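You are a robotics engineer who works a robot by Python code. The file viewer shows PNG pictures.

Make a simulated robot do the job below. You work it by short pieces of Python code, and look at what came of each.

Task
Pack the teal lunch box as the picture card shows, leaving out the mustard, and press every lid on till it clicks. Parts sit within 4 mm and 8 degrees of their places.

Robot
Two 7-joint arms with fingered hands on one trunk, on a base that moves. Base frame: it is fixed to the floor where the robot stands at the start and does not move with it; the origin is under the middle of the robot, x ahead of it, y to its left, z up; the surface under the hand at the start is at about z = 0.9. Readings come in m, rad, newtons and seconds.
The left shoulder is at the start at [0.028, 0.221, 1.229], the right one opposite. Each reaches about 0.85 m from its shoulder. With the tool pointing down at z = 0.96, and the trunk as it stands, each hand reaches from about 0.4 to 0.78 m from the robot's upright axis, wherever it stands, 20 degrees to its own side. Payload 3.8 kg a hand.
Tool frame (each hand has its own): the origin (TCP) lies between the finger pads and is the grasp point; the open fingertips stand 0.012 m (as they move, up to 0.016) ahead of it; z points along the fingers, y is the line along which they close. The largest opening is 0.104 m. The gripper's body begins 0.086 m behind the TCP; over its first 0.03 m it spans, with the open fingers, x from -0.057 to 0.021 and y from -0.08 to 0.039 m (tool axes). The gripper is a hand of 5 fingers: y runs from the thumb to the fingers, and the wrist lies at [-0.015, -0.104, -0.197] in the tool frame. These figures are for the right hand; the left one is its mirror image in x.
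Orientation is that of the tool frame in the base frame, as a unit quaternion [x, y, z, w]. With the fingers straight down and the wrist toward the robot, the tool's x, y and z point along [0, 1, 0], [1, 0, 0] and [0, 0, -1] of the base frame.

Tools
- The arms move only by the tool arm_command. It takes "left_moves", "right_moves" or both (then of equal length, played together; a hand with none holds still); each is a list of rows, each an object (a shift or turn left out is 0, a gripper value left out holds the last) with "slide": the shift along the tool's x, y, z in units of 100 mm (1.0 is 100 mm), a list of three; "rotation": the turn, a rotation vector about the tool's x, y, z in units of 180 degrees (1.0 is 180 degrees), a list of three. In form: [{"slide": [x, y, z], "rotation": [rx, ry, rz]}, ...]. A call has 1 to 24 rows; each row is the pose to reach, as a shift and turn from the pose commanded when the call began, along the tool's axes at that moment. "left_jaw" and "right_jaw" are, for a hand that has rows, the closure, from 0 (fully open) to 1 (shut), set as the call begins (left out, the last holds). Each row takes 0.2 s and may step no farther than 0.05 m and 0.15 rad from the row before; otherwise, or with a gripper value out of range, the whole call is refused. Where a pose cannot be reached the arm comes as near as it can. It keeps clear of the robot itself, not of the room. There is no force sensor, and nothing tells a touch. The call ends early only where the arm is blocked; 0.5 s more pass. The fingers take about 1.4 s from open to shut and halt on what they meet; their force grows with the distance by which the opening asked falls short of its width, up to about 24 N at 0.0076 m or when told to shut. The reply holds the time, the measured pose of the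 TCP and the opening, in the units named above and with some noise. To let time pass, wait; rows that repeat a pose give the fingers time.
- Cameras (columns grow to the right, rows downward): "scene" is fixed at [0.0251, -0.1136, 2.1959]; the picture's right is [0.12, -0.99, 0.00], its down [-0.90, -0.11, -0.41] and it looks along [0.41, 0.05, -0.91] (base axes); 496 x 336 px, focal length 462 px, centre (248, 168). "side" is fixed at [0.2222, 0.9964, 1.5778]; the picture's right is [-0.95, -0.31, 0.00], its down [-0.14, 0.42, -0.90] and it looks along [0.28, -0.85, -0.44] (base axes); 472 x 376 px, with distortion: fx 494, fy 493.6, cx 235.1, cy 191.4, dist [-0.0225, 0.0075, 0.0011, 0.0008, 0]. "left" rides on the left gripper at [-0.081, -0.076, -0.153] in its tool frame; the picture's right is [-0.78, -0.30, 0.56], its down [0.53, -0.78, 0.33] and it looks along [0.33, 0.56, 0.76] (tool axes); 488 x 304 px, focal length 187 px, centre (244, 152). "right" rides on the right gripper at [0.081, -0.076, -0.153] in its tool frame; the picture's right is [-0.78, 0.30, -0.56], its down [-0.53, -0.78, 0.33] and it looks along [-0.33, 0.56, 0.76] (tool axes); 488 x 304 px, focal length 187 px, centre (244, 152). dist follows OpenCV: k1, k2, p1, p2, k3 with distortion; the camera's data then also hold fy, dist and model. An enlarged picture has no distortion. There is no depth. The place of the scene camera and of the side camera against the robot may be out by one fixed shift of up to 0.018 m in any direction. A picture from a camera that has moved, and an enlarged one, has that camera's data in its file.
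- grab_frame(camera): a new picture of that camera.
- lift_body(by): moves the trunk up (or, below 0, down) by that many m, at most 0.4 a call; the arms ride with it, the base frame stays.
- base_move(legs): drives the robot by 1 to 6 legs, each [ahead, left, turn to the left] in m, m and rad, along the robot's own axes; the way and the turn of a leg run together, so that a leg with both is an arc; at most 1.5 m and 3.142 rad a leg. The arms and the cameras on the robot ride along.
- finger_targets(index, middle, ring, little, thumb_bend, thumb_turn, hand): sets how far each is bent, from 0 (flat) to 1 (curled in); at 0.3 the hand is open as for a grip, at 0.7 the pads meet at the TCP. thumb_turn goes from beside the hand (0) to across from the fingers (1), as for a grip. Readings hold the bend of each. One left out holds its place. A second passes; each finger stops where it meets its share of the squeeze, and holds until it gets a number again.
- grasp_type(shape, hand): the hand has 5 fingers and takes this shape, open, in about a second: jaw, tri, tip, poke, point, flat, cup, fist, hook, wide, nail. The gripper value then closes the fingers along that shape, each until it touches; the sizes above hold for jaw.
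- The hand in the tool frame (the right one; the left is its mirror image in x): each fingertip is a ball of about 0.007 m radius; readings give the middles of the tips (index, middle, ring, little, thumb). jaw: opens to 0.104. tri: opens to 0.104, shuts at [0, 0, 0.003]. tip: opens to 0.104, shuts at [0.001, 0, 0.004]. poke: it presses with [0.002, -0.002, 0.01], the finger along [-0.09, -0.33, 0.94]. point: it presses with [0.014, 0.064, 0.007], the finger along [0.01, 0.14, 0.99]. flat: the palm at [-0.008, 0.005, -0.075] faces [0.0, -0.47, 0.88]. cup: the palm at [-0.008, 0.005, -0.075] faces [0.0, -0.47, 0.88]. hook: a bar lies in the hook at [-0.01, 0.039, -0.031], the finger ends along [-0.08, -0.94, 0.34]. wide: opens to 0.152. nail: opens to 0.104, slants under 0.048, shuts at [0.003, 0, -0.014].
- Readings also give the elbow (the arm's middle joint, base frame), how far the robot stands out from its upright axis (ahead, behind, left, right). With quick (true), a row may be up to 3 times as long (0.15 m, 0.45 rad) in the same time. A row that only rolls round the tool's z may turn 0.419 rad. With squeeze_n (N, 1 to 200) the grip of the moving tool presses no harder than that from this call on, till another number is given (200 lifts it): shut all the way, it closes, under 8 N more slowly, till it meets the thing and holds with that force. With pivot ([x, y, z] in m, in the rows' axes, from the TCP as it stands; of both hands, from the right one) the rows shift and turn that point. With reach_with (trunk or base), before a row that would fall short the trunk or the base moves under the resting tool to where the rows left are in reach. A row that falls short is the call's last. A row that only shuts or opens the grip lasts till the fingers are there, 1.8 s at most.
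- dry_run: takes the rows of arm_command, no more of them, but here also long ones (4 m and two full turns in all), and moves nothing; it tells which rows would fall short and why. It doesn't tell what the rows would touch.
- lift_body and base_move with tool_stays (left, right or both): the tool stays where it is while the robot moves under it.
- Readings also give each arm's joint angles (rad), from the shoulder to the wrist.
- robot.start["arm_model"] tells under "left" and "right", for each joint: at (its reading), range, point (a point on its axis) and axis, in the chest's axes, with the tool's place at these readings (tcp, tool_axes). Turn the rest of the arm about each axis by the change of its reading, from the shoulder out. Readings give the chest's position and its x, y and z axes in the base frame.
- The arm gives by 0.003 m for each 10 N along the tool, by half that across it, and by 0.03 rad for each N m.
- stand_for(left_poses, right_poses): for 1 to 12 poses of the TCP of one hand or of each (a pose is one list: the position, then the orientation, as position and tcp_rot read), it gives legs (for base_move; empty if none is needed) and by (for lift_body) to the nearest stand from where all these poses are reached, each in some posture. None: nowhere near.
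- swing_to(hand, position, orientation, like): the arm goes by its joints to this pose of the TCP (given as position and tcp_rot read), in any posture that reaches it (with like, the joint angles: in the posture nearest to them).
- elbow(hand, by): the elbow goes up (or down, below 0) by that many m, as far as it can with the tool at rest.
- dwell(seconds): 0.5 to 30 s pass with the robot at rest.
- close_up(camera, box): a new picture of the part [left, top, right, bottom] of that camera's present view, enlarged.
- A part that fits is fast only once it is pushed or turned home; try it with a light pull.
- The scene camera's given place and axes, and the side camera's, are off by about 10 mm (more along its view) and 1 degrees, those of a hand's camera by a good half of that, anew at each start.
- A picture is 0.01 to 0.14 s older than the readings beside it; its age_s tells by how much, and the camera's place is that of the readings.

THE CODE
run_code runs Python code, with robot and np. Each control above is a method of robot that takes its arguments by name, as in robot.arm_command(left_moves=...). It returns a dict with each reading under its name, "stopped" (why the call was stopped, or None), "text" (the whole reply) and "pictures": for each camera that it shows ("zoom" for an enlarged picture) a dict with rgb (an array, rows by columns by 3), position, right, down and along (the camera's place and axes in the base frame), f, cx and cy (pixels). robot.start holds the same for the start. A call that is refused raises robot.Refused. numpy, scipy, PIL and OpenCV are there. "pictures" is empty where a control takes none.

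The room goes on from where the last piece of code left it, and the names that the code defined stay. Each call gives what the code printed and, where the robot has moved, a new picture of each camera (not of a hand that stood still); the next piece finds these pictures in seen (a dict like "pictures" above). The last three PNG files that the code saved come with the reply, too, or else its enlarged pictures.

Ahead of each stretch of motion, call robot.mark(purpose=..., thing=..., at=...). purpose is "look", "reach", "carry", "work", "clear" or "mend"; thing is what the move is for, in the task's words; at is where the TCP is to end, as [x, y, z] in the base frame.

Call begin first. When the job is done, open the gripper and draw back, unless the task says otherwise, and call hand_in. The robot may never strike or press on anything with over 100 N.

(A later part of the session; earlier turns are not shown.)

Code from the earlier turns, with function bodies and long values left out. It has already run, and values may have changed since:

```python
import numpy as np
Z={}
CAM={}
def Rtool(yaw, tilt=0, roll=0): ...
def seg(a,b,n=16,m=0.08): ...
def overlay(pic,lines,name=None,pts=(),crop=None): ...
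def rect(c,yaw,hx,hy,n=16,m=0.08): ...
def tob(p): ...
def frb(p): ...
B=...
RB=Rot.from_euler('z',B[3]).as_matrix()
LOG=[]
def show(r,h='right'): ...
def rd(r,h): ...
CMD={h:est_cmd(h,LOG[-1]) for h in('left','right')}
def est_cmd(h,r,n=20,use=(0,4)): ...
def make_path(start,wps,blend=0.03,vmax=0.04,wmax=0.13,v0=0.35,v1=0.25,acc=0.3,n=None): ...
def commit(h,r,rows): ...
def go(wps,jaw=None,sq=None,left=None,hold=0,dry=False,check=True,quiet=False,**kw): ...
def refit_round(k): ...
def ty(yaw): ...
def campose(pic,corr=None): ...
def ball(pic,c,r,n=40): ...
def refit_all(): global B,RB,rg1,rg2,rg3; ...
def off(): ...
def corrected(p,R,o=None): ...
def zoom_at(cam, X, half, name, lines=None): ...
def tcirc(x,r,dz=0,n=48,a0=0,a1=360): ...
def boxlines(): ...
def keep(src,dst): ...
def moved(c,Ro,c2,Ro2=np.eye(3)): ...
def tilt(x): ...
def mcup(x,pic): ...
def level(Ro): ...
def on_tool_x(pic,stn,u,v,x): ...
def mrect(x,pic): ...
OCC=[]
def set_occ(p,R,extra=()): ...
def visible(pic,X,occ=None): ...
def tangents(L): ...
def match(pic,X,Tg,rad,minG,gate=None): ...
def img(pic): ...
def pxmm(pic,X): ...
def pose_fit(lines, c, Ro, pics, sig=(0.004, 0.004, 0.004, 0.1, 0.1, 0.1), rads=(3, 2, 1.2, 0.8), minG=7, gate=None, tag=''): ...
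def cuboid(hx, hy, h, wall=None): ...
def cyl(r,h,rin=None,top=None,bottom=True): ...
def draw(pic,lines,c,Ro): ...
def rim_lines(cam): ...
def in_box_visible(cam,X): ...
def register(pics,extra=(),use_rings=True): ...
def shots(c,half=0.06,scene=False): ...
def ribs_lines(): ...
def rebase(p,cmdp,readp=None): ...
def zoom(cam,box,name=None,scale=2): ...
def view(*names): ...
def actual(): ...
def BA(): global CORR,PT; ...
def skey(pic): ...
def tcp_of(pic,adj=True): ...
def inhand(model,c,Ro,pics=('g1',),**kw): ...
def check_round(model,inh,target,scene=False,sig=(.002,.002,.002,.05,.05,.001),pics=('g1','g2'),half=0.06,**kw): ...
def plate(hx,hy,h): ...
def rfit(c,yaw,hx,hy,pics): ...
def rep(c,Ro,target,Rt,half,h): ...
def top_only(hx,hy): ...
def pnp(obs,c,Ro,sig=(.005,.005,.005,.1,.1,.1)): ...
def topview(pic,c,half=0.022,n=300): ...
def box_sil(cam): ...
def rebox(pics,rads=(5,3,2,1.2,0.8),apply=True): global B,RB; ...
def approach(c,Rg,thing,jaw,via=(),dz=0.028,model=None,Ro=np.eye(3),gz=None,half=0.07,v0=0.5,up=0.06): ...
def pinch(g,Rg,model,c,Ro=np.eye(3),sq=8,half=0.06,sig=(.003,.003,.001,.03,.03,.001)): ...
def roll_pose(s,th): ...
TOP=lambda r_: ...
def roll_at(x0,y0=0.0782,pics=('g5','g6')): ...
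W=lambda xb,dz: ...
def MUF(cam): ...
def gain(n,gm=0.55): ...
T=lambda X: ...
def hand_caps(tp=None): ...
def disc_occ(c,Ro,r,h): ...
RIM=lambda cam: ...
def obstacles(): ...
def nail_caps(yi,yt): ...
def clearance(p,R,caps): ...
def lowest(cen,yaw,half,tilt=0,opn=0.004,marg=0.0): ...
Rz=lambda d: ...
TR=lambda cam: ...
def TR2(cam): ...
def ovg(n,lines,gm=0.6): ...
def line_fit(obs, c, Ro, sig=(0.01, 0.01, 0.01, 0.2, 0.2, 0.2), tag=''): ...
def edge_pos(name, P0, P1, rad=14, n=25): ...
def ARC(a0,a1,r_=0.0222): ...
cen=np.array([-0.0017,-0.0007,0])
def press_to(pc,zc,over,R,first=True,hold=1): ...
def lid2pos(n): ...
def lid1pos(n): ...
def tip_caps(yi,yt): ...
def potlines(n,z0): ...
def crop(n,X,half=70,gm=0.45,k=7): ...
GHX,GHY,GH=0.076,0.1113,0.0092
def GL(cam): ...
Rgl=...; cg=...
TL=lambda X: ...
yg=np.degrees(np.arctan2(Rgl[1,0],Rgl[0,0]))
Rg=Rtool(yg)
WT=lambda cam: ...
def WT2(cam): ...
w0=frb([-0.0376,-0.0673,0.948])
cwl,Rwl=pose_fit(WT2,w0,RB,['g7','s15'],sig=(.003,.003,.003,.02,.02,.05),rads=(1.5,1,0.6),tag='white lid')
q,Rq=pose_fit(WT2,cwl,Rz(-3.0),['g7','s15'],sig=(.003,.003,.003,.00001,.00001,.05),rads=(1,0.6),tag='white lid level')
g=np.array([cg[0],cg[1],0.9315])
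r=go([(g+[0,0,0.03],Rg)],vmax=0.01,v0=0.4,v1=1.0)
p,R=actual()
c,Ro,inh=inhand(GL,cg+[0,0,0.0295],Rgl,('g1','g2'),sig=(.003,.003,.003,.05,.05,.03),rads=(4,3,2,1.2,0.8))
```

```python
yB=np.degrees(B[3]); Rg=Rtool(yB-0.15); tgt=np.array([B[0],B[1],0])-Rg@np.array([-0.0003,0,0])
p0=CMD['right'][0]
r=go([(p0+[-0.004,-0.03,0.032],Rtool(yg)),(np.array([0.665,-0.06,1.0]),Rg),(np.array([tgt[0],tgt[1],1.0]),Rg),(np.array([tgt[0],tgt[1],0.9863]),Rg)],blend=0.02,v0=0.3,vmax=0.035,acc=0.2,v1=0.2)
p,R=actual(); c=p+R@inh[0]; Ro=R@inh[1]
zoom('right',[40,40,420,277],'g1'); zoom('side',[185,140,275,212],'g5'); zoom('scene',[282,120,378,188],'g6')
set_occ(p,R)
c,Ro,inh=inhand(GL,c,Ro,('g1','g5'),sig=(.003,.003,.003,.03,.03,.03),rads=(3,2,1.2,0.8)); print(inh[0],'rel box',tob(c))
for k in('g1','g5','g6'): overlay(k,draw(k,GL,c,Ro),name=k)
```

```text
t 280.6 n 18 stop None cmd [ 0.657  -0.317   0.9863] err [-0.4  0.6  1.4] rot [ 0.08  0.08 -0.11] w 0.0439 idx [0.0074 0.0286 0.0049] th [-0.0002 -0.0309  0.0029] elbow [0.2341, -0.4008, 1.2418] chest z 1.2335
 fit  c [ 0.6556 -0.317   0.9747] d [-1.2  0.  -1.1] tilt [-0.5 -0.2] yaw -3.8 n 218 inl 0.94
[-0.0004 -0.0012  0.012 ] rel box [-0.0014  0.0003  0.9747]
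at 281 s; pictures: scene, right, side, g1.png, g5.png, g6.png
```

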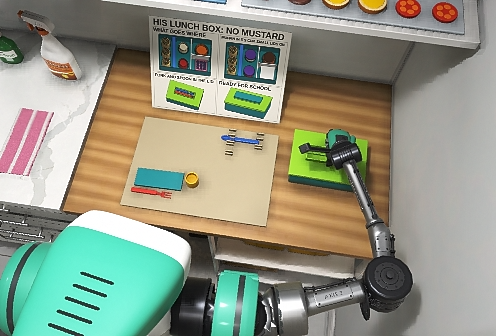

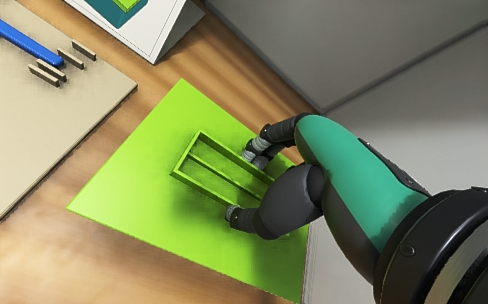

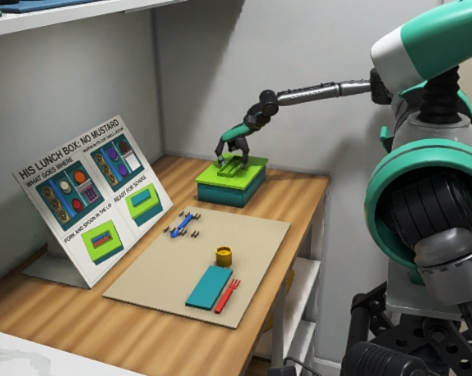

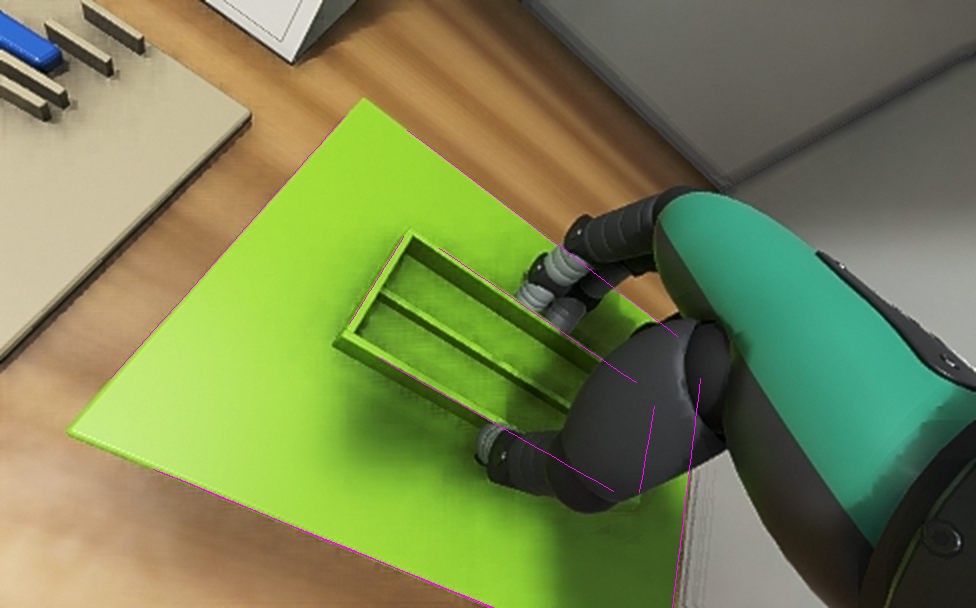

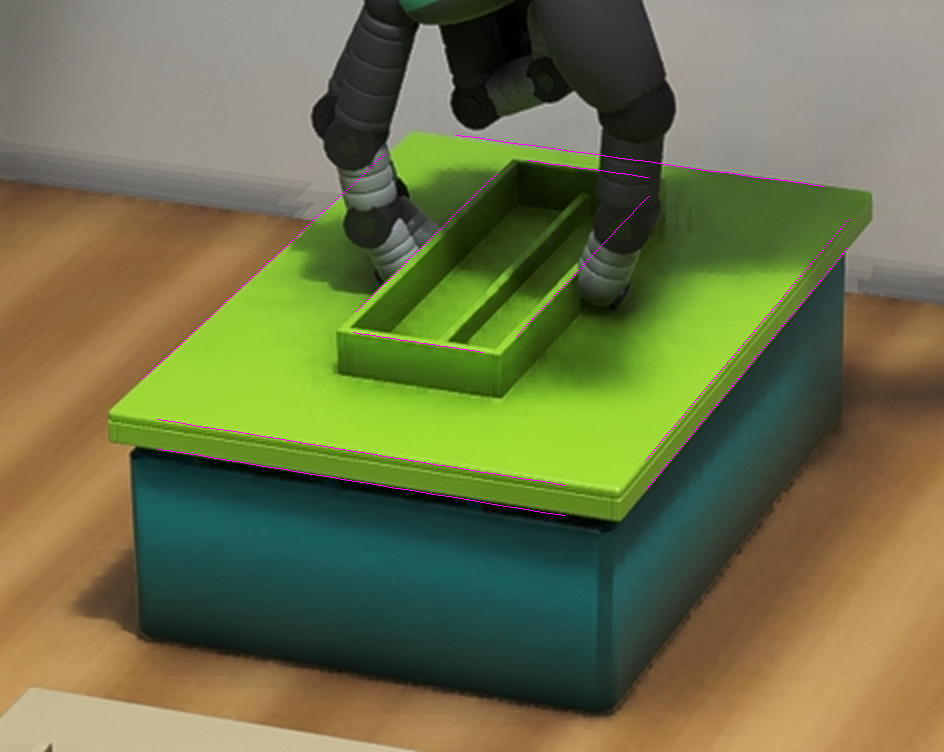

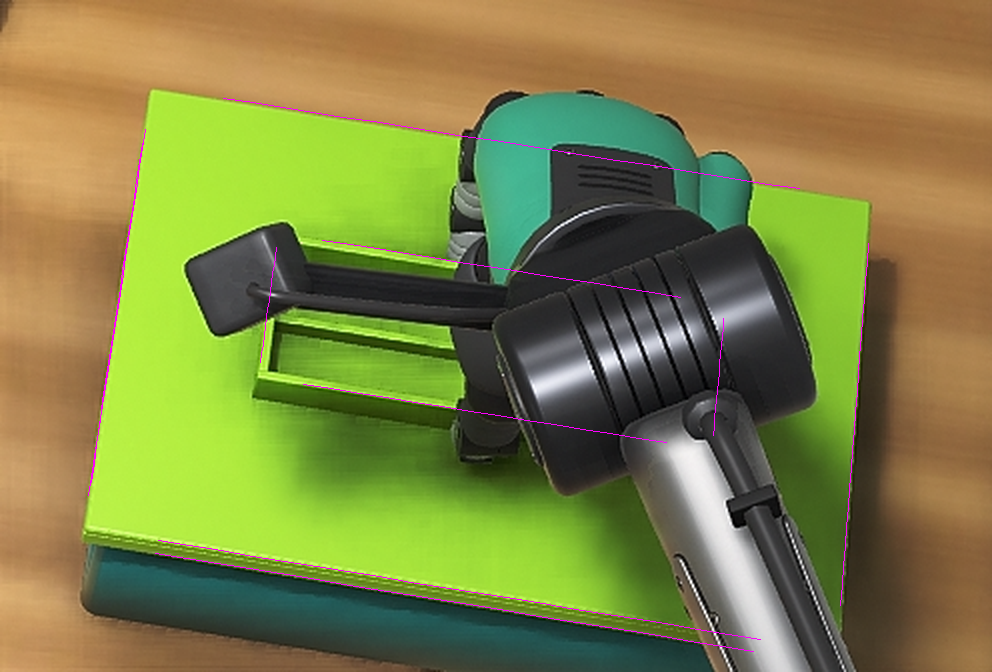

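```python
p,R=actual(); el=np.array(LOG[-1]['right_elbow']); wr=p+R@np.array([-0.015,-0.104,-0.197])
arm=[(wr,el,0.035),(wr+R@np.array([0.04,0,0]),wr-R@np.array([0.04,0,0]),0.05),(p+R@np.array([0.085,-0.076,-0.16]),wr,0.022)]
set_occ(p,R,arm)
def GLo(cam):
    L=[l+[0,0,0.0003] for l in rect([0,0,0],0,GHX-0.0003,GHY-0.0003,n=30,m=0.04)]; bot=rect([0,0,-GH],0,GHX,GHY,n=30,m=0.04); vis=[cam[0]>GHX,cam[1]<-GHY,cam[0]<-GHX,cam[1]>GHY]
    return [b if v else l for l,b,v in zip(L,bot,vis)]
for pics in(['g5','g6'],['g5','g6','g1']):
    c2,R2=pose_fit(GLo,c,Ro,pics,sig=(.003,.003,.003,.03,.03,.03),rads=(2,1.2,0.8),tag=str(pics)); print(tob(c2))
c2,R2=pose_fit(GLo,c,Ro,['g5','g6'],sig=(.003,.003,.003,.03,.03,.03),rads=(2,1.2,0.8))
print(np.degrees(B[3]))
for k in('g5','g6'): overlay(k,draw(k,GLo,c2,R2)+draw(k,box_sil,B[:3],RB)[-4:],name=k)
```

```text
fit ['g5', 'g6'] c [ 0.6552 -0.3168  0.975 ] d [-0.3  0.1  0.2] tilt [-0.3  0. ] yaw -3.6 n 162 inl 1.00
[-0.0018  0.0004  0.975 ]
 fit ['g5', 'g6', 'g1'] c [ 0.6552 -0.3168  0.975 ] d [-0.3  0.1  0.2] tilt [-0.3  0. ] yaw -3.6 n 162 inl 1.00
[-0.0018  0.0004  0.975 ]
 fit  c [ 0.6552 -0.3168  0.975 ] d [-0.3  0.1  0.2] tilt [-0.3  0. ] yaw -3.6 n 162 inl 1.00
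-3.2268872282689727
at 281 s; pictures: g5.png, g6.png
```

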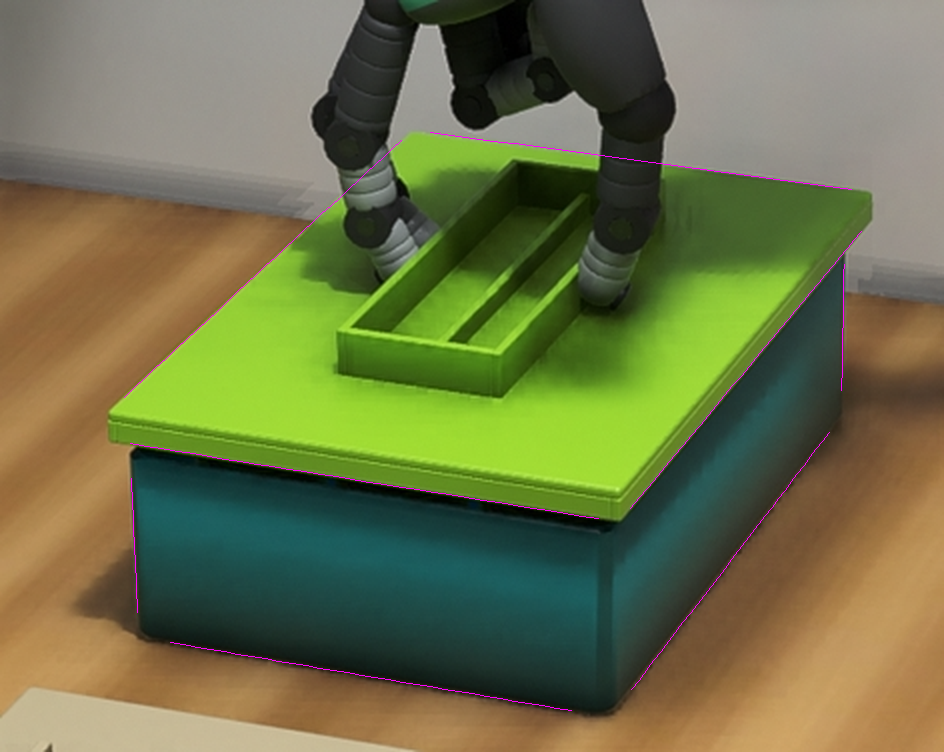

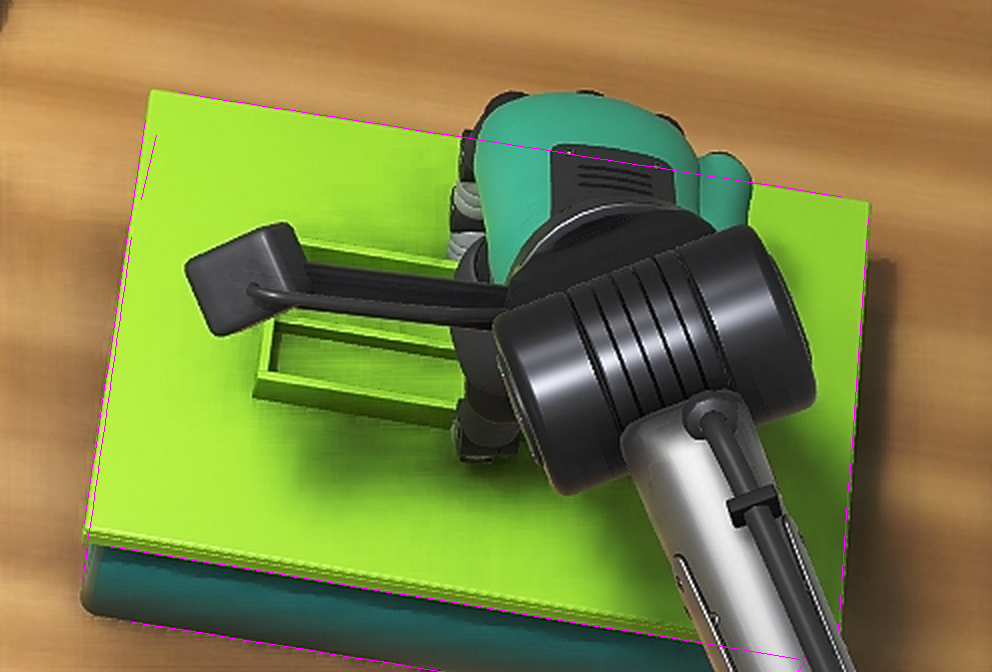

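```python
g,Rn=moved(c2,R2,[B[0],B[1],0.9588+GH+0.0018],RB)
r=go([(g,Rn)],vmax=0.004,v0=0.7,v1=0.6)
zoom('side',[185,140,275,212],'g5'); zoom('scene',[282,120,378,188],'g6')
def armocc():
    p,R=actual(); el=np.array(LOG[-1]['right_elbow']); wr=p+R@np.array([-0.015,-0.104,-0.197])
    set_occ(p,R,[(wr,el,0.035),(wr+R@np.array([0.04,0,0]),wr-R@np.array([0.04,0,0]),0.05),(p+R@np.array([0.085,-0.076,-0.16]),wr,0.022)])
armocc()
c2,R2=pose_fit(GLo,[B[0],B[1],0.9698],RB,['g5','g6'],sig=(.003,.003,.003,.03,.03,.03),rads=(2,1.2,0.8)); print(tob(c2))
view('g5')
```

```text
t 281.5 n 3 stop None cmd [ 0.6587 -0.3175  0.9811] err [-0.5 -0.3  0.5] rot [-0.11  0.18  0.23] w 0.0437 idx [0.0074 0.0286 0.0049] th [-0.0002 -0.0309  0.0029] elbow [0.2382, -0.3971, 1.2409] chest z 1.2335
 fit  c [ 0.6576 -0.3182  0.9693] d [ 0.6 -0.9 -0.5] tilt [-0.2  0.1] yaw -2.4 n 161 inl 1.00
[ 0.0007 -0.0009  0.9693]
at 282 s; pictures: scene, right, side, g5.png
```

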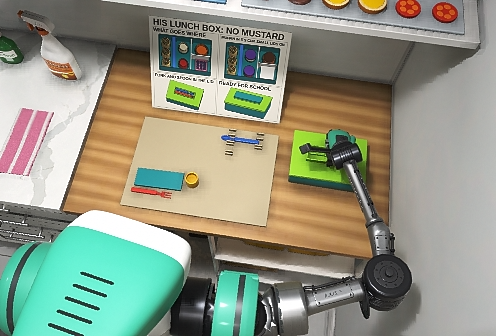

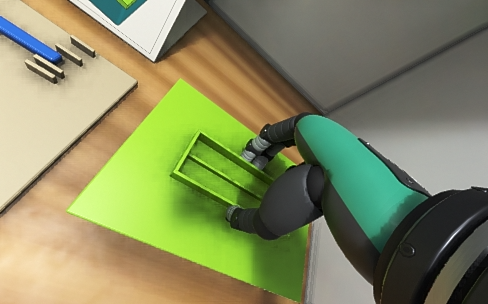

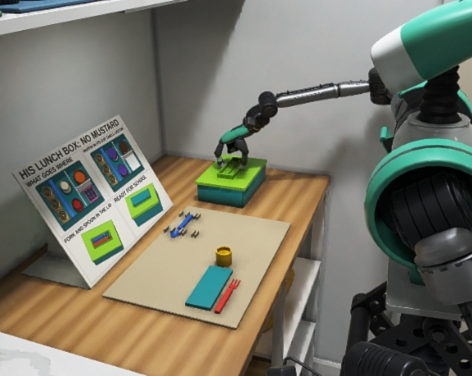

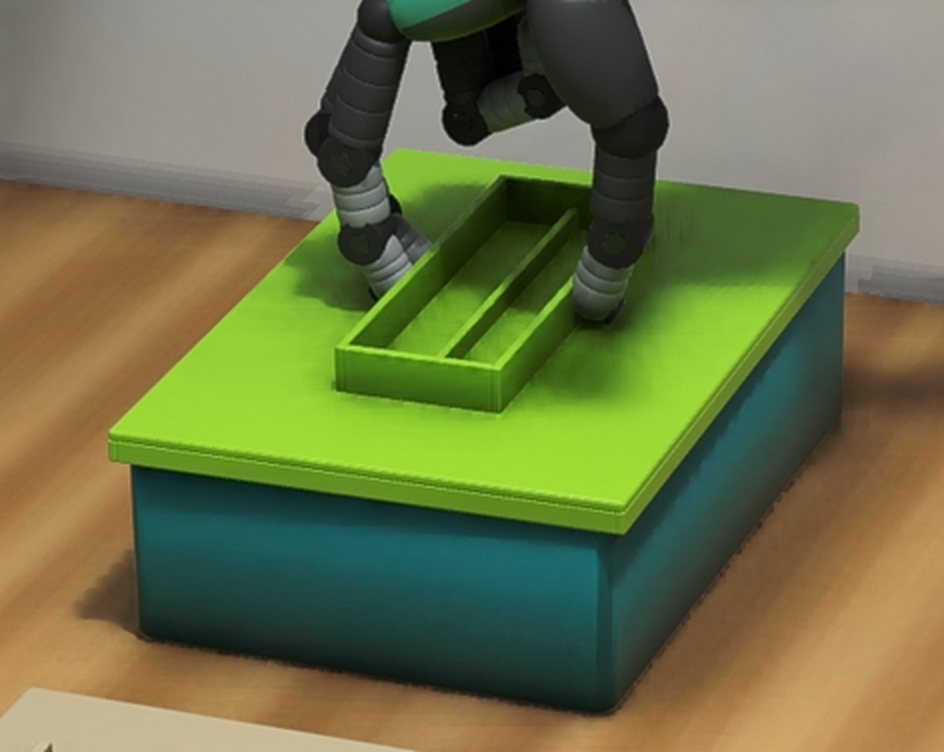

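```python
p0,R0=CMD['right']
r=go([(p0+RB@np.array([-0.0005,0.0006,-0.0004]),Rz(-0.45)@R0)],vmax=0.004)
zoom('side',[185,140,275,212],'g5'); zoom('scene',[282,120,378,188],'g6'); armocc()
c2,R2=pose_fit(GLo,[B[0],B[1],0.969],RB,['g5','g6'],sig=(.003,.003,.003,.03,.03,.03),rads=(2,1.2,0.8)); print(tob(c2))
view('g5')
```

```text
t 282.1 n 1 stop None cmd [ 0.6583 -0.3169  0.9807] err [ 0.  -0.4  0.7] rot [-0.2   0.1   0.03] w 0.0438 idx [0.0074 0.0286 0.0049] th [-0.0002 -0.0309  0.0029] elbow [0.2399, -0.3986, 1.2409] chest z 1.2335
 fit  c [ 0.6578 -0.3177  0.9692] d [ 0.8 -0.4  0.2] tilt [-0.2  0.1] yaw -3.0 n 162 inl 1.00
[ 0.0008 -0.0003  0.9692]
at 282 s; pictures: scene, side, g5.png
```

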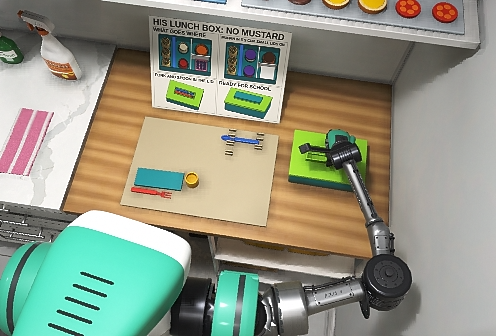

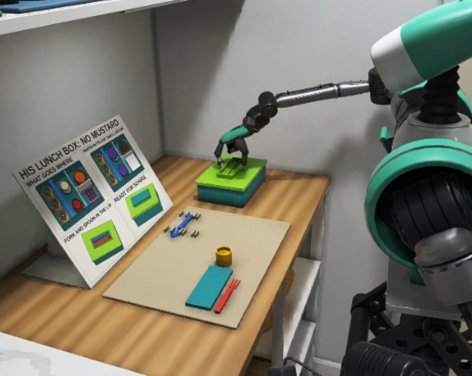

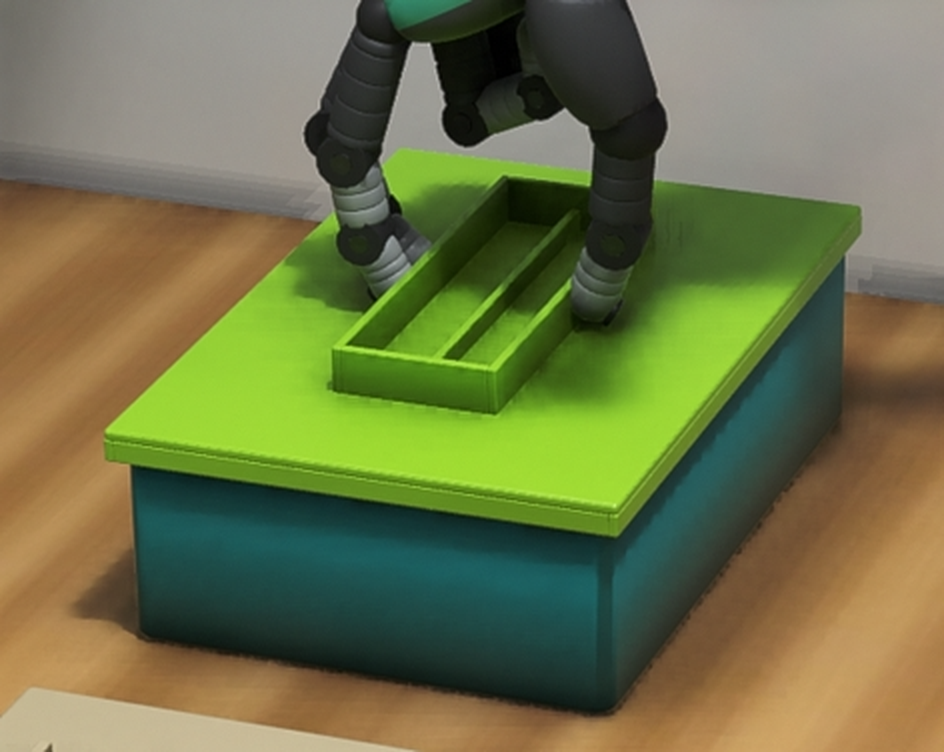

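```python
p0,R0=CMD['right']; d=RB@np.array([-0.0007,0.0002,0]); Rn=Rz(-0.1)@R0
r=go([(p0+d+[0,0,-0.001],Rn),(p0+d+[0,0,-0.0058],Rn)],vmax=0.002,v0=0.7,v1=0.7,blend=0.0005)
zoom('side',[185,140,275,212],'g5'); zoom('scene',[282,120,378,188],'g6'); armocc()
c2,R2=pose_fit(GLo,[B[0],B[1],0.9645],RB,['g5','g6'],sig=(.003,.003,.003,.03,.03,.03),rads=(3,2,1.2,0.8)); print(tob(c2))
overlay('g5',draw('g5',GLo,c2,R2)+draw('g5',box_sil,B[:3],RB)[-4:],name='g5')
```

```text
t 283.1 n 4 stop None cmd [ 0.6576 -0.3166  0.9749] err [0.2 0.1 1. ] rot [-0.28  0.02  0.21] w 0.0438 idx [0.0074 0.0286 0.0049] th [-0.0002 -0.0309  0.0029] elbow [0.242, -0.3951, 1.2388] chest z 1.2336
 fit  c [ 0.6573 -0.3174  0.964 ] d [ 0.3 -0.1 -0.5] tilt [ 0.1 -0.3] yaw -3.3 n 163 inl 1.00
[ 0.0003 -0.0001  0.964 ]
at 283 s; pictures: scene, right, side, g5.png
```

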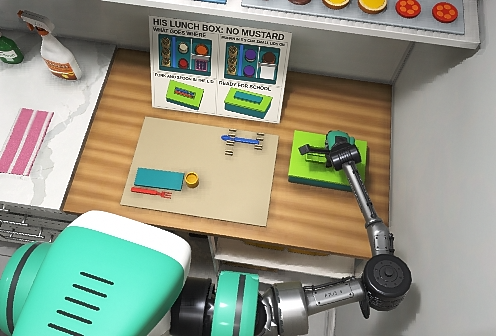

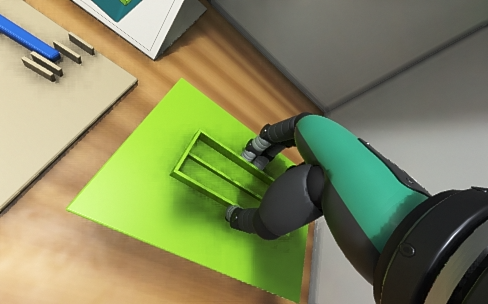

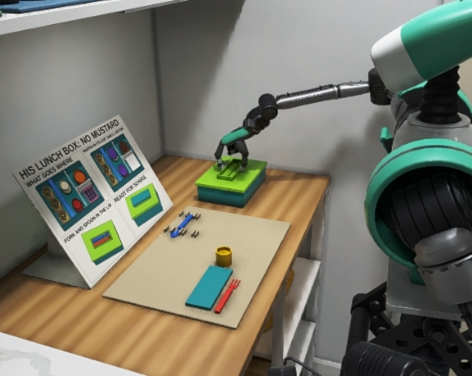

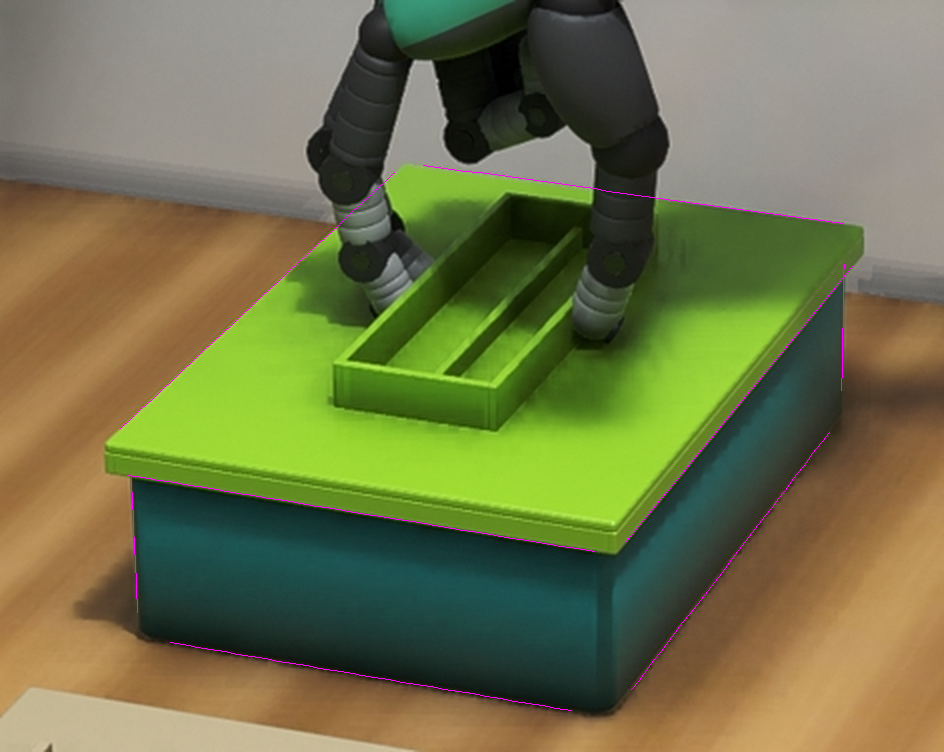

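```python
Z['gA']=Z['g5']; CAM['gA']='side'
def corners(n):
    return [float(edge_pos(n,*ab,8)) for ab in(((135,477),(220,489)),((510,538),(595,551)),((425,166),(490,174)),((760,213),(840,223)),((175,643),(260,657)))]
print('before',corners('gA'))
pP,RP=CMD['right']; pP=pP.copy()
robot.mark(purpose='work',thing='green lid',at=(pP+[0,0,-0.011]).tolist())
r=press_to(pP,pP[2],0.011,RP,first=False); print(r['right_fingertips'])
zoom('side',[185,140,275,212],'g5'); zoom('scene',[282,120,378,188],'g6'); armocc()
print('pressed',corners('g5'))
c2,R2=pose_fit(GLo,[B[0],B[1],0.963],RB,['g5','g6'],sig=(.003,.003,.003,.03,.03,.03),rads=(3,2,1.2,0.8)); print(tob(c2)); view('g5')
```

```text
before [1.6, 0.2, -1.8, 0.0, 3.4]
t 284.0 n 4 stop None cmd [ 0.6554 -0.3188  0.9639] err [ 2.3  1.2 10.4] rot [-0.13 -0.47  0.29] w 0.0445 idx [0.0074 0.0286 0.0049] th [-0.0003 -0.0302  0.0035] elbow [0.2396, -0.3991, 1.2414] chest z 1.2334
[[0.0074, 0.0286, 0.0049], [-0.0095, 0.0292, 0.004], [-0.0257, -0.0055, -0.0651], [-0.0372, -0.0061, -0.0708], [-0.0003, -0.0302, 0.0035]]
pressed [2.1, 1.0, -1.7, 0.7, 3.5]
 fit  c [ 0.6572 -0.3174  0.9638] d [ 0.2 -0.1  0.8] tilt [ 0.1 -0.3] yaw -3.3 n 164 inl 0.99
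[ 0.0002 -0.0001  0.9638]
at 284 s; pictures: scene, side, g5.png
```

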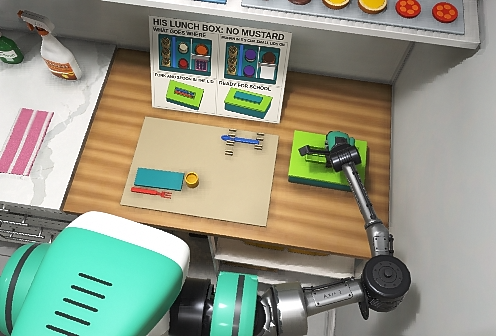

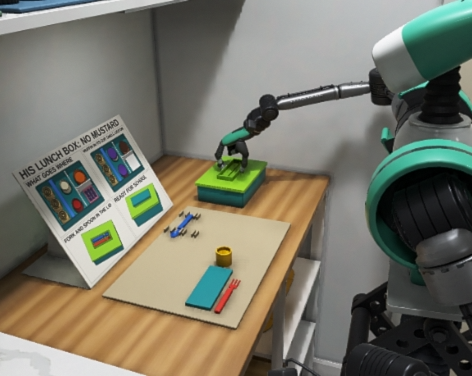

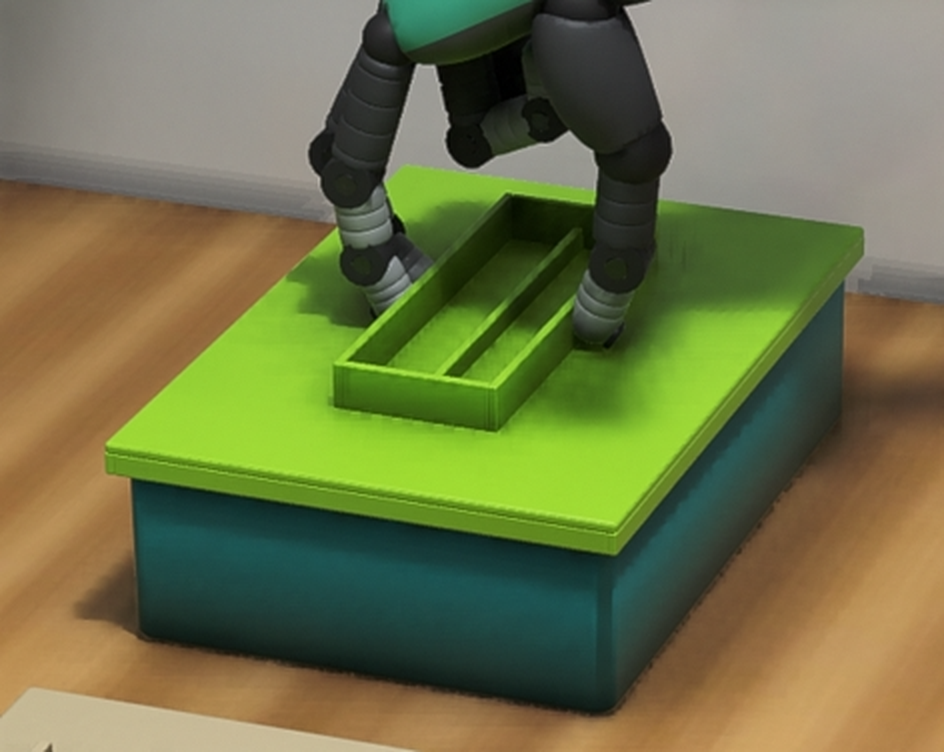

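```python
r=press_to(pP,pP[2],0.0155,RP,first=False); print(r['right_fingertips'])
zoom('side',[185,140,275,212],'g5'); zoom('scene',[282,120,378,188],'g6'); armocc()
print('pressed',corners('g5'))
c2,R2=pose_fit(GLo,[B[0],B[1],0.963],RB,['g5','g6'],sig=(.003,.003,.003,.03,.03,.03),rads=(3,2,1.2,0.8)); print(tob(c2)); view('g5')
```

```text
t 284.7 n 3 stop None cmd [ 0.6545 -0.3197  0.9594] err [ 3.5  2.7 14.1] rot [-0.06 -0.71  0.29] w 0.0445 idx [0.0074 0.0286 0.0049] th [-0.0003 -0.0302  0.0035] elbow [0.2409, -0.4012, 1.2403] chest z 1.2337
[[0.0074, 0.0286, 0.0049], [-0.0092, 0.0299, 0.0023], [-0.0257, -0.0055, -0.0651], [-0.0372, -0.0061, -0.0708], [-0.0003, -0.0302, 0.0035]]
pressed [3.7, 4.2, -1.0, 1.5, 3.3]
 fit  c [ 0.657  -0.3175  0.9633] d [ 0.  -0.2  0.3] tilt [-0.1 -0.5] yaw -3.4 n 164 inl 0.99
[ 0.0001 -0.0002  0.9633]
at 285 s; pictures: scene, side, g5.png
```

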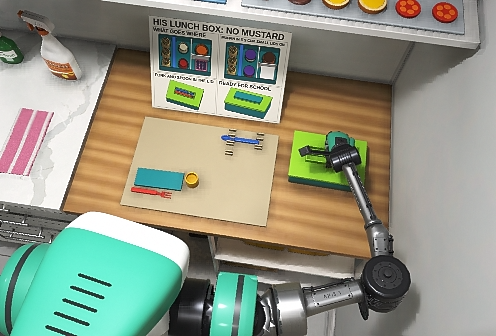

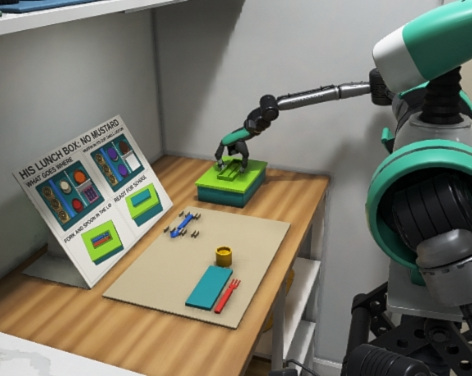

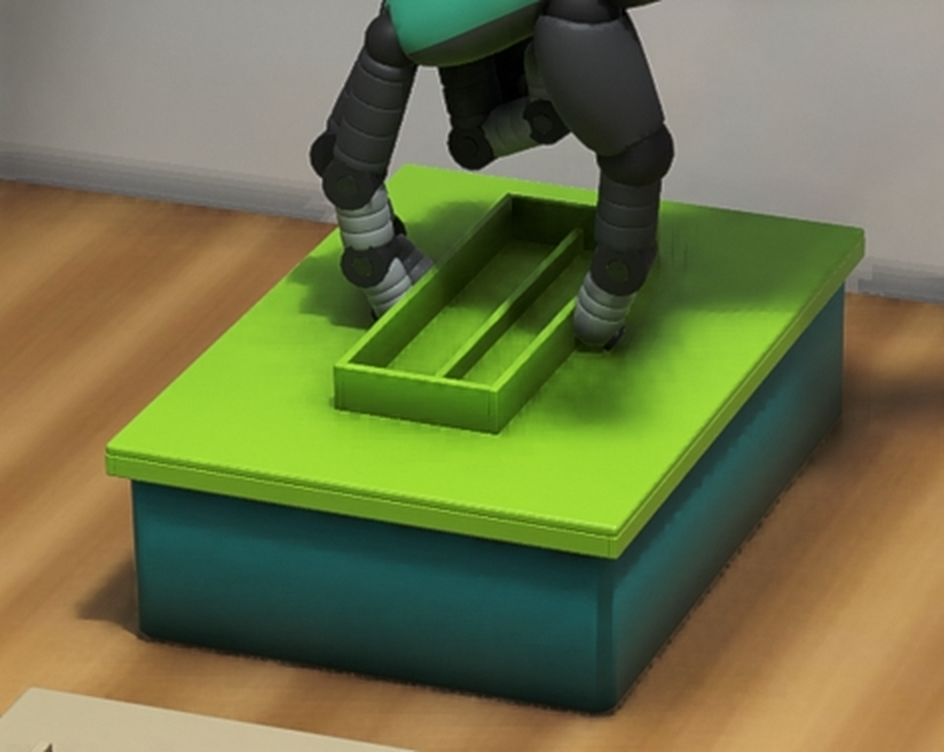

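```python
def cpress(sx,sy,yaw): 
    Rq=Rtool(yaw); return frb([sx*0.059,sy*0.094,0])-Rq@cen,Rq
ztop=0.9645; zcG=ztop+0.0108
robot.mark(purpose='work',thing='green lid',at=(cpress(1,-1,-40)[0]+[0,0,zcG-0.009]).tolist())
r=go([(pP+[0,0,0.0005],RP)],vmax=0.008,v0=0.8,v1=0.6)
r=go([],hold=1,jaw=0.47)
print('released',corners('g5') if zoom('side',[185,140,275,212],'g5') else '')
pc,Rq=cpress(1,-1,-40)
r=go([(pP+[0,0,0.024],RP)],vmax=0.02,v0=0.5,v1=0.7)
r=go([(np.array([pc[0]-0.01,pc[1]+0.02,0.998]),Rq),(np.array([pc[0],pc[1],zcG+0.008]),Rq)],jaw=1.0,sq=20,vmax=0.03,blend=0.02,v0=0.6,v1=0.3)
print(r['right_fingertips'],r['stands out'])
r=press_to(pc,zcG,0.009,Rq); print(r['stands out'])
zoom('side',[185,140,275,212],'g5'); print('pressed FR',corners('g5')); view('g5')
```

```text
t 285.6 n 3 stop None cmd [ 0.6576 -0.3166  0.9754] err [ 0.1 -0.5 -0.3] rot [-0.2   0.1   0.13] w 0.0444 idx [0.0074 0.0286 0.0049] th [-0.0003 -0.0302  0.0035] elbow [0.2379, -0.3988, 1.2389] chest z 1.2329
t 287.2 n 1 stop None cmd [ 0.6576 -0.3166  0.9754] err [ 0.2 -0.4 -0.4] rot [-0.2   0.1   0.13] w 0.055 idx [0.0086 0.0335 0.0046] th [ 0.0005 -0.0366  0.0039] elbow [0.239, -0.3962, 1.2418] chest z 1.2331
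released [2.3, 1.2, -2.1, 0.8, 3.5]
t 288.2 n 2 stop None cmd [ 0.6576 -0.3166  0.9989] err [-0.3 -0.7 -1.3] rot [-0.2   0.1   0.13] w 0.055 idx [0.0086 0.0335 0.0046] th [ 0.0005 -0.0366  0.0039] elbow [0.2334, -0.3994, 1.2428] chest z 1.2331
t 290.2 n 8 stop None cmd [ 0.7122 -0.4136  0.9833] err [ 0.5  1.3 -0.2] rot [0.   0.   0.05] w 0.0 idx [0.0099 0.0045 0.005 ] th [-0.0002 -0.0103  0.0028] elbow [0.3019, -0.3693, 1.2498] chest z 1.2318
[[0.0099, 0.0045, 0.005], [-0.0083, 0.0067, 0.0041], [-0.0252, -0.0068, -0.0549], [-0.0371, -0.0083, -0.0621], [-0.0002, -0.0103, 0.0028]] [0.638, 0.387, 0.696, 0.575]
t 291.8 n 5 stop None cmd [ 0.7104 -0.4154  0.9663] err [4.  3.5 8.5] rot [-0.02 -0.77  0.16] w 0.0 idx [0.0026 0.0042 0.0038] th [-0.0021 -0.0034  0.0018] elbow [0.2996, -0.3674, 1.246] chest z 1.2321
[0.638, 0.387, 0.698, 0.574]
pressed FR [-3.9, -2.1, -2.2, -1.7, -2.6]
at 292 s; pictures: scene, right, side, g5.png
```

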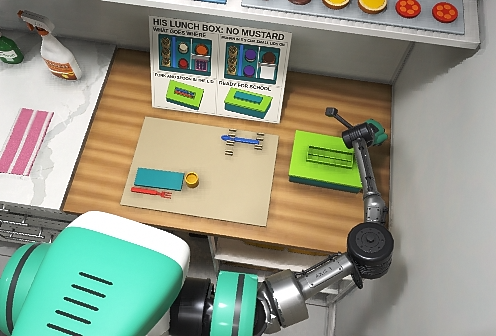

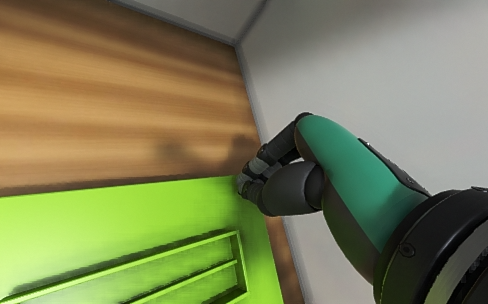

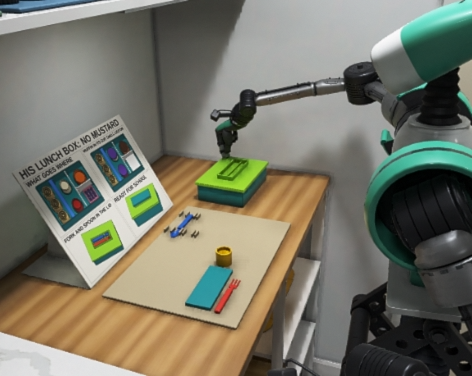

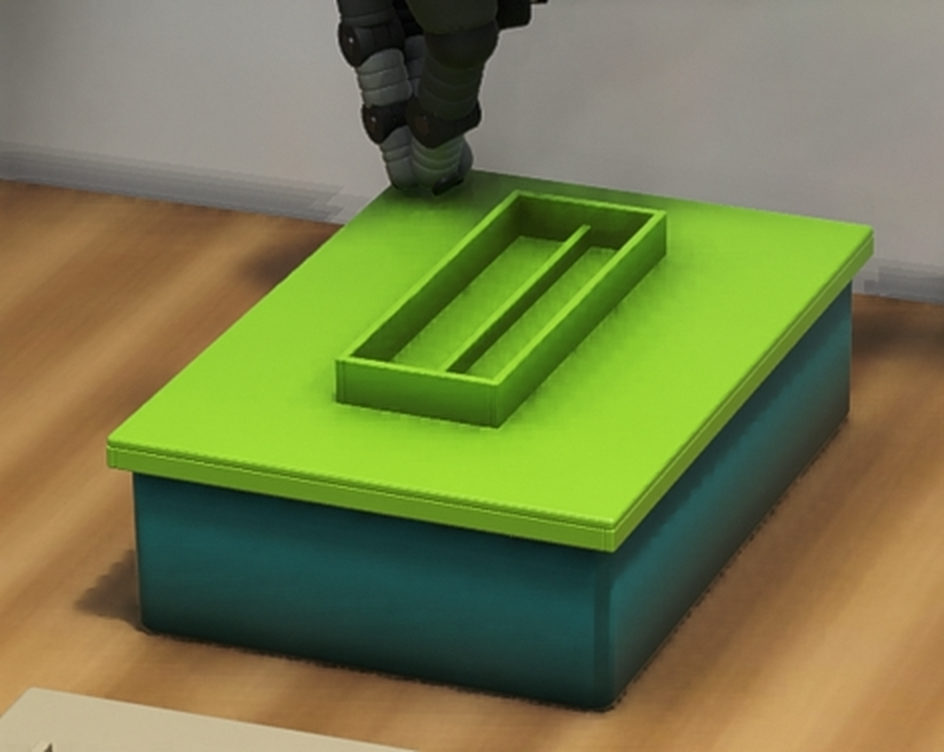

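```python
def box_low(cam):
    out=[cam[0]>B[4],cam[1]<-B[5],cam[0]<-B[4],cam[1]>B[5]]
    bot=rect([0,0,-0.0565],0,B[4],B[5],n=30,m=0.08); L=[b for b,o in zip(bot,out) if o and cam[1]>0.8]
    for i,(sx,sy) in enumerate(((1,1),(1,-1),(-1,-1),(-1,1))):
        if out[i]!=out[i-1] and cam[1]>0.8: L.append(seg([sx*(B[4]-0.0012),sy*(B[5]-0.0012),-0.018],[sx*(B[4]-0.0012),sy*(B[5]-0.0012),-0.056],16,0.12))
    return L
def lidbox(c0,R0,tag=''):
    zoom('side',[185,140,275,212],'g5'); zoom('scene',[282,120,378,188],'g6'); armocc()
    c2,R2=pose_fit(GLo,c0,R0,['g5','g6'],sig=(.005,.005,.003,.03,.03,.05),rads=(5,3,2,1.2,0.8),tag='lid '+tag)
    print('  corner heights FL NL FR NR',[round(((c2+R2@np.array([sx*GHX,sy*GHY,0]))[2]-0.9588)*1000,1) for sx,sy in((1,1),(-1,1),(1,-1),(-1,-1))])
    return c2,R2
c2,R2=lidbox([B[0],B[1]-0.003,0.9638],Rz(-4))
cb,Rb=pose_fit(box_low,[c2[0],c2[1],B[2]],level(R2),['g5'],sig=(.003,.003,.00001,.00001,.00001,.02),rads=(2,1.2,0.8),tag='box')
overlay('g5',draw('g5',GLo,c2,R2)+draw('g5',box_low,cb,Rb),name='g5'); overlay('g6',draw('g6',GLo,c2,R2),name='g6')
Z['gp']=Z['g5']; CAM['gp']='side'
zoom('side',[85,178,165,242],'k4'); gain('k4',0.8)
```

```text
fit lid  c [ 0.6564 -0.3198  0.9638] d [-0.6  0.5  0. ] tilt [ 0.2 -0.3] yaw -4.3 n 181 inl 0.99
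  corner heights FL NL FR NR [np.float64(5.7), np.float64(5.0), np.float64(5.0), np.float64(4.3)]
 fit box c [ 0.6559 -0.3185  0.9588] d [-0.5  1.3 -0. ] tilt [ 0. -0.] yaw -4.1 n 91 inl 0.99
at 292 s; pictures: g5.png, g6.png, k4.png
```

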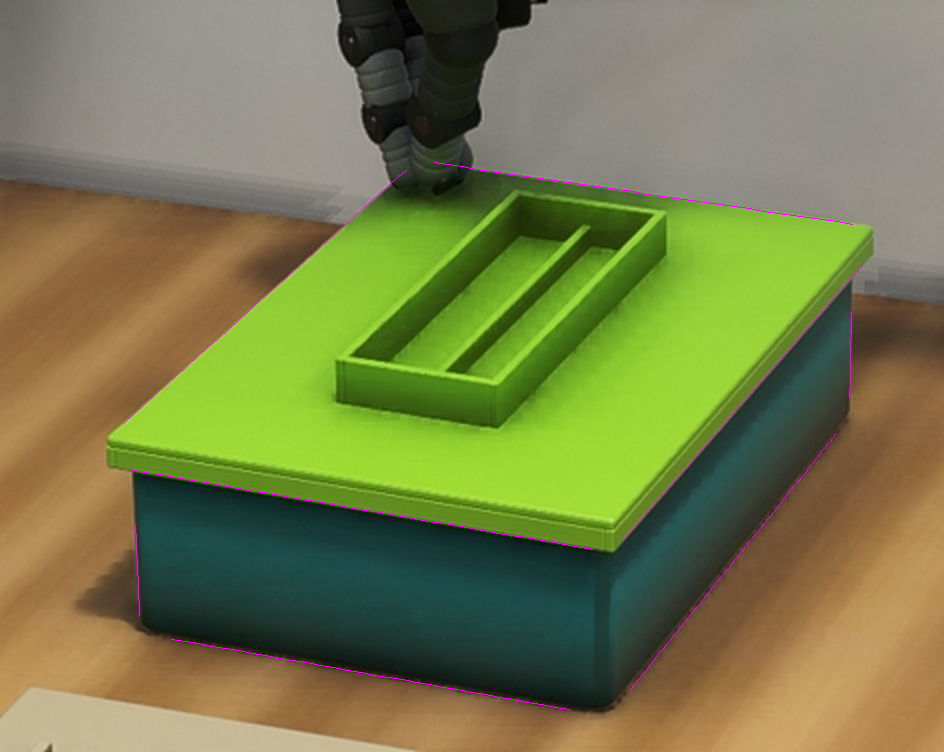

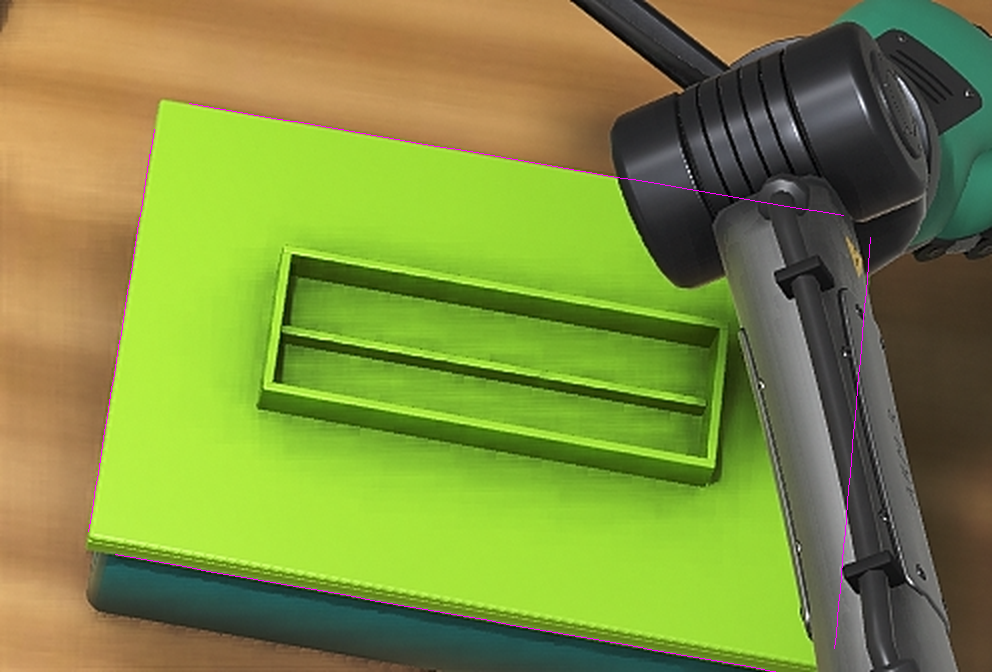

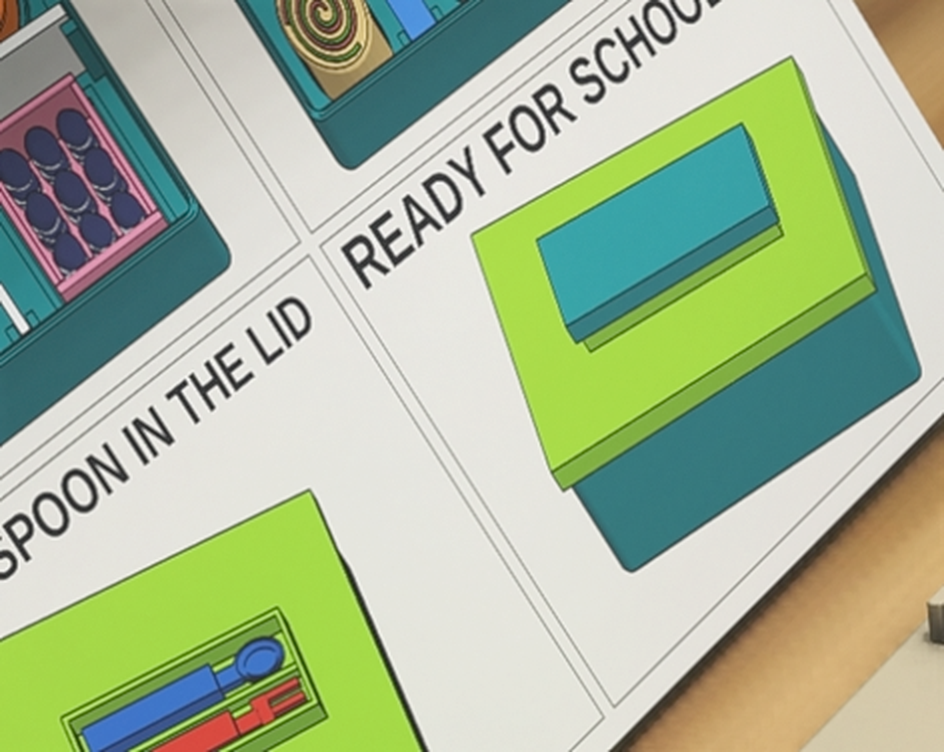

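```python
yL_=np.degrees(np.arctan2(R2[1,0],R2[0,0])); Rg=Rtool(yL_); g=np.array([c2[0],c2[1],0.9762])
robot.mark(purpose='work',thing='green lid',at=g.tolist())
p0,R0=CMD['right']
r=go([(np.array([pc[0],pc[1],zcG+0.002]),R0),(np.array([pc[0]-0.004,pc[1]+0.005,1.0]),R0)],vmax=0.02,v0=0.45,v1=0.8,blend=0.003)
c2,R2=lidbox(c2,R2,'free')
yL_=np.degrees(np.arctan2(R2[1,0],R2[0,0])); Rg=Rtool(yL_); g=np.array([c2[0],c2[1],0.9762])
r=go([(g+[0.002,-0.01,0.026],Rg),(g+[0,0,0.02],Rg)],jaw=0.42,vmax=0.022,v0=0.6,v1=0.5,blend=0.005)
assert r['right_grip_width']>0.055
r=go([(g,Rg)],vmax=0.012,v0=0.6,v1=0.3)
r=go([],hold=1,jaw=1.0,sq=18)
zoom('side',[185,140,275,212],'gA')
r=go([(g+[0,0,0.005],Rg)],vmax=0.003,v0=0.8,v1=0.8)
zoom('side',[185,140,275,212],'g5'); view('gA','g5')
```

```text
t 292.9 n 3 stop None cmd [ 0.7082 -0.4086  1.    ] err [ 0.9 -1.4 -0.7] rot [-0.1  -0.05 -0.1 ] w 0.0 idx [0.0089 0.0034 0.0042] th [-0.0001  0.0037  0.0005] elbow [0.2951, -0.3748, 1.2527] chest z 1.2324
 fit lid free c [ 0.6564 -0.3199  0.9639] d [-0.1 -0.1  0. ] tilt [ 0.1 -0.3] yaw -4.3 n 190 inl 1.00
  corner heights FL NL FR NR [np.float64(5.7), np.float64(5.0), np.float64(5.1), np.float64(4.5)]
t 294.8 n 7 stop None cmd [ 0.6564 -0.3199  0.9962] err [1.  0.5 0.3] rot [-0.01 -0.16  0.01] w 0.0584 idx [0.0096 0.0366 0.0041] th [-0.0012 -0.039   0.0032] elbow [0.2345, -0.4011, 1.2433] chest z 1.2328
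t 296.0 n 4 stop None cmd [ 0.6564 -0.3199  0.9762] err [-1.2 -0.6  0. ] rot [ 0.08 -0.08  0.01] w 0.0584 idx [0.0096 0.0366 0.0041] th [-0.0012 -0.039   0.0032] elbow [0.2369, -0.3976, 1.2352] chest z 1.2328
t 297.6 n 1 stop None cmd [ 0.6564 -0.3199  0.9762] err [-0.9 -0.4  0.4] rot [ 0.08 -0.08  0.01] w 0.0433 idx [0.0084 0.0298 0.0043] th [-0.0004 -0.0302  0.0032] elbow [0.2369, -0.3976, 1.2352] chest z 1.2328
t 298.5 n 3 stop None cmd [ 0.6564 -0.3199  0.9812] err [ 0.1 -1.1 -3.9] rot [ 0.08 -0.08  0.01] w 0.0421 idx [0.0081 0.0291 0.0039] th [-0.0004 -0.0302  0.0032] elbow [0.2352, -0.4, 1.2394] chest z 1.2328
at 299 s; pictures: scene, right, side, gA.png, g5.png
```

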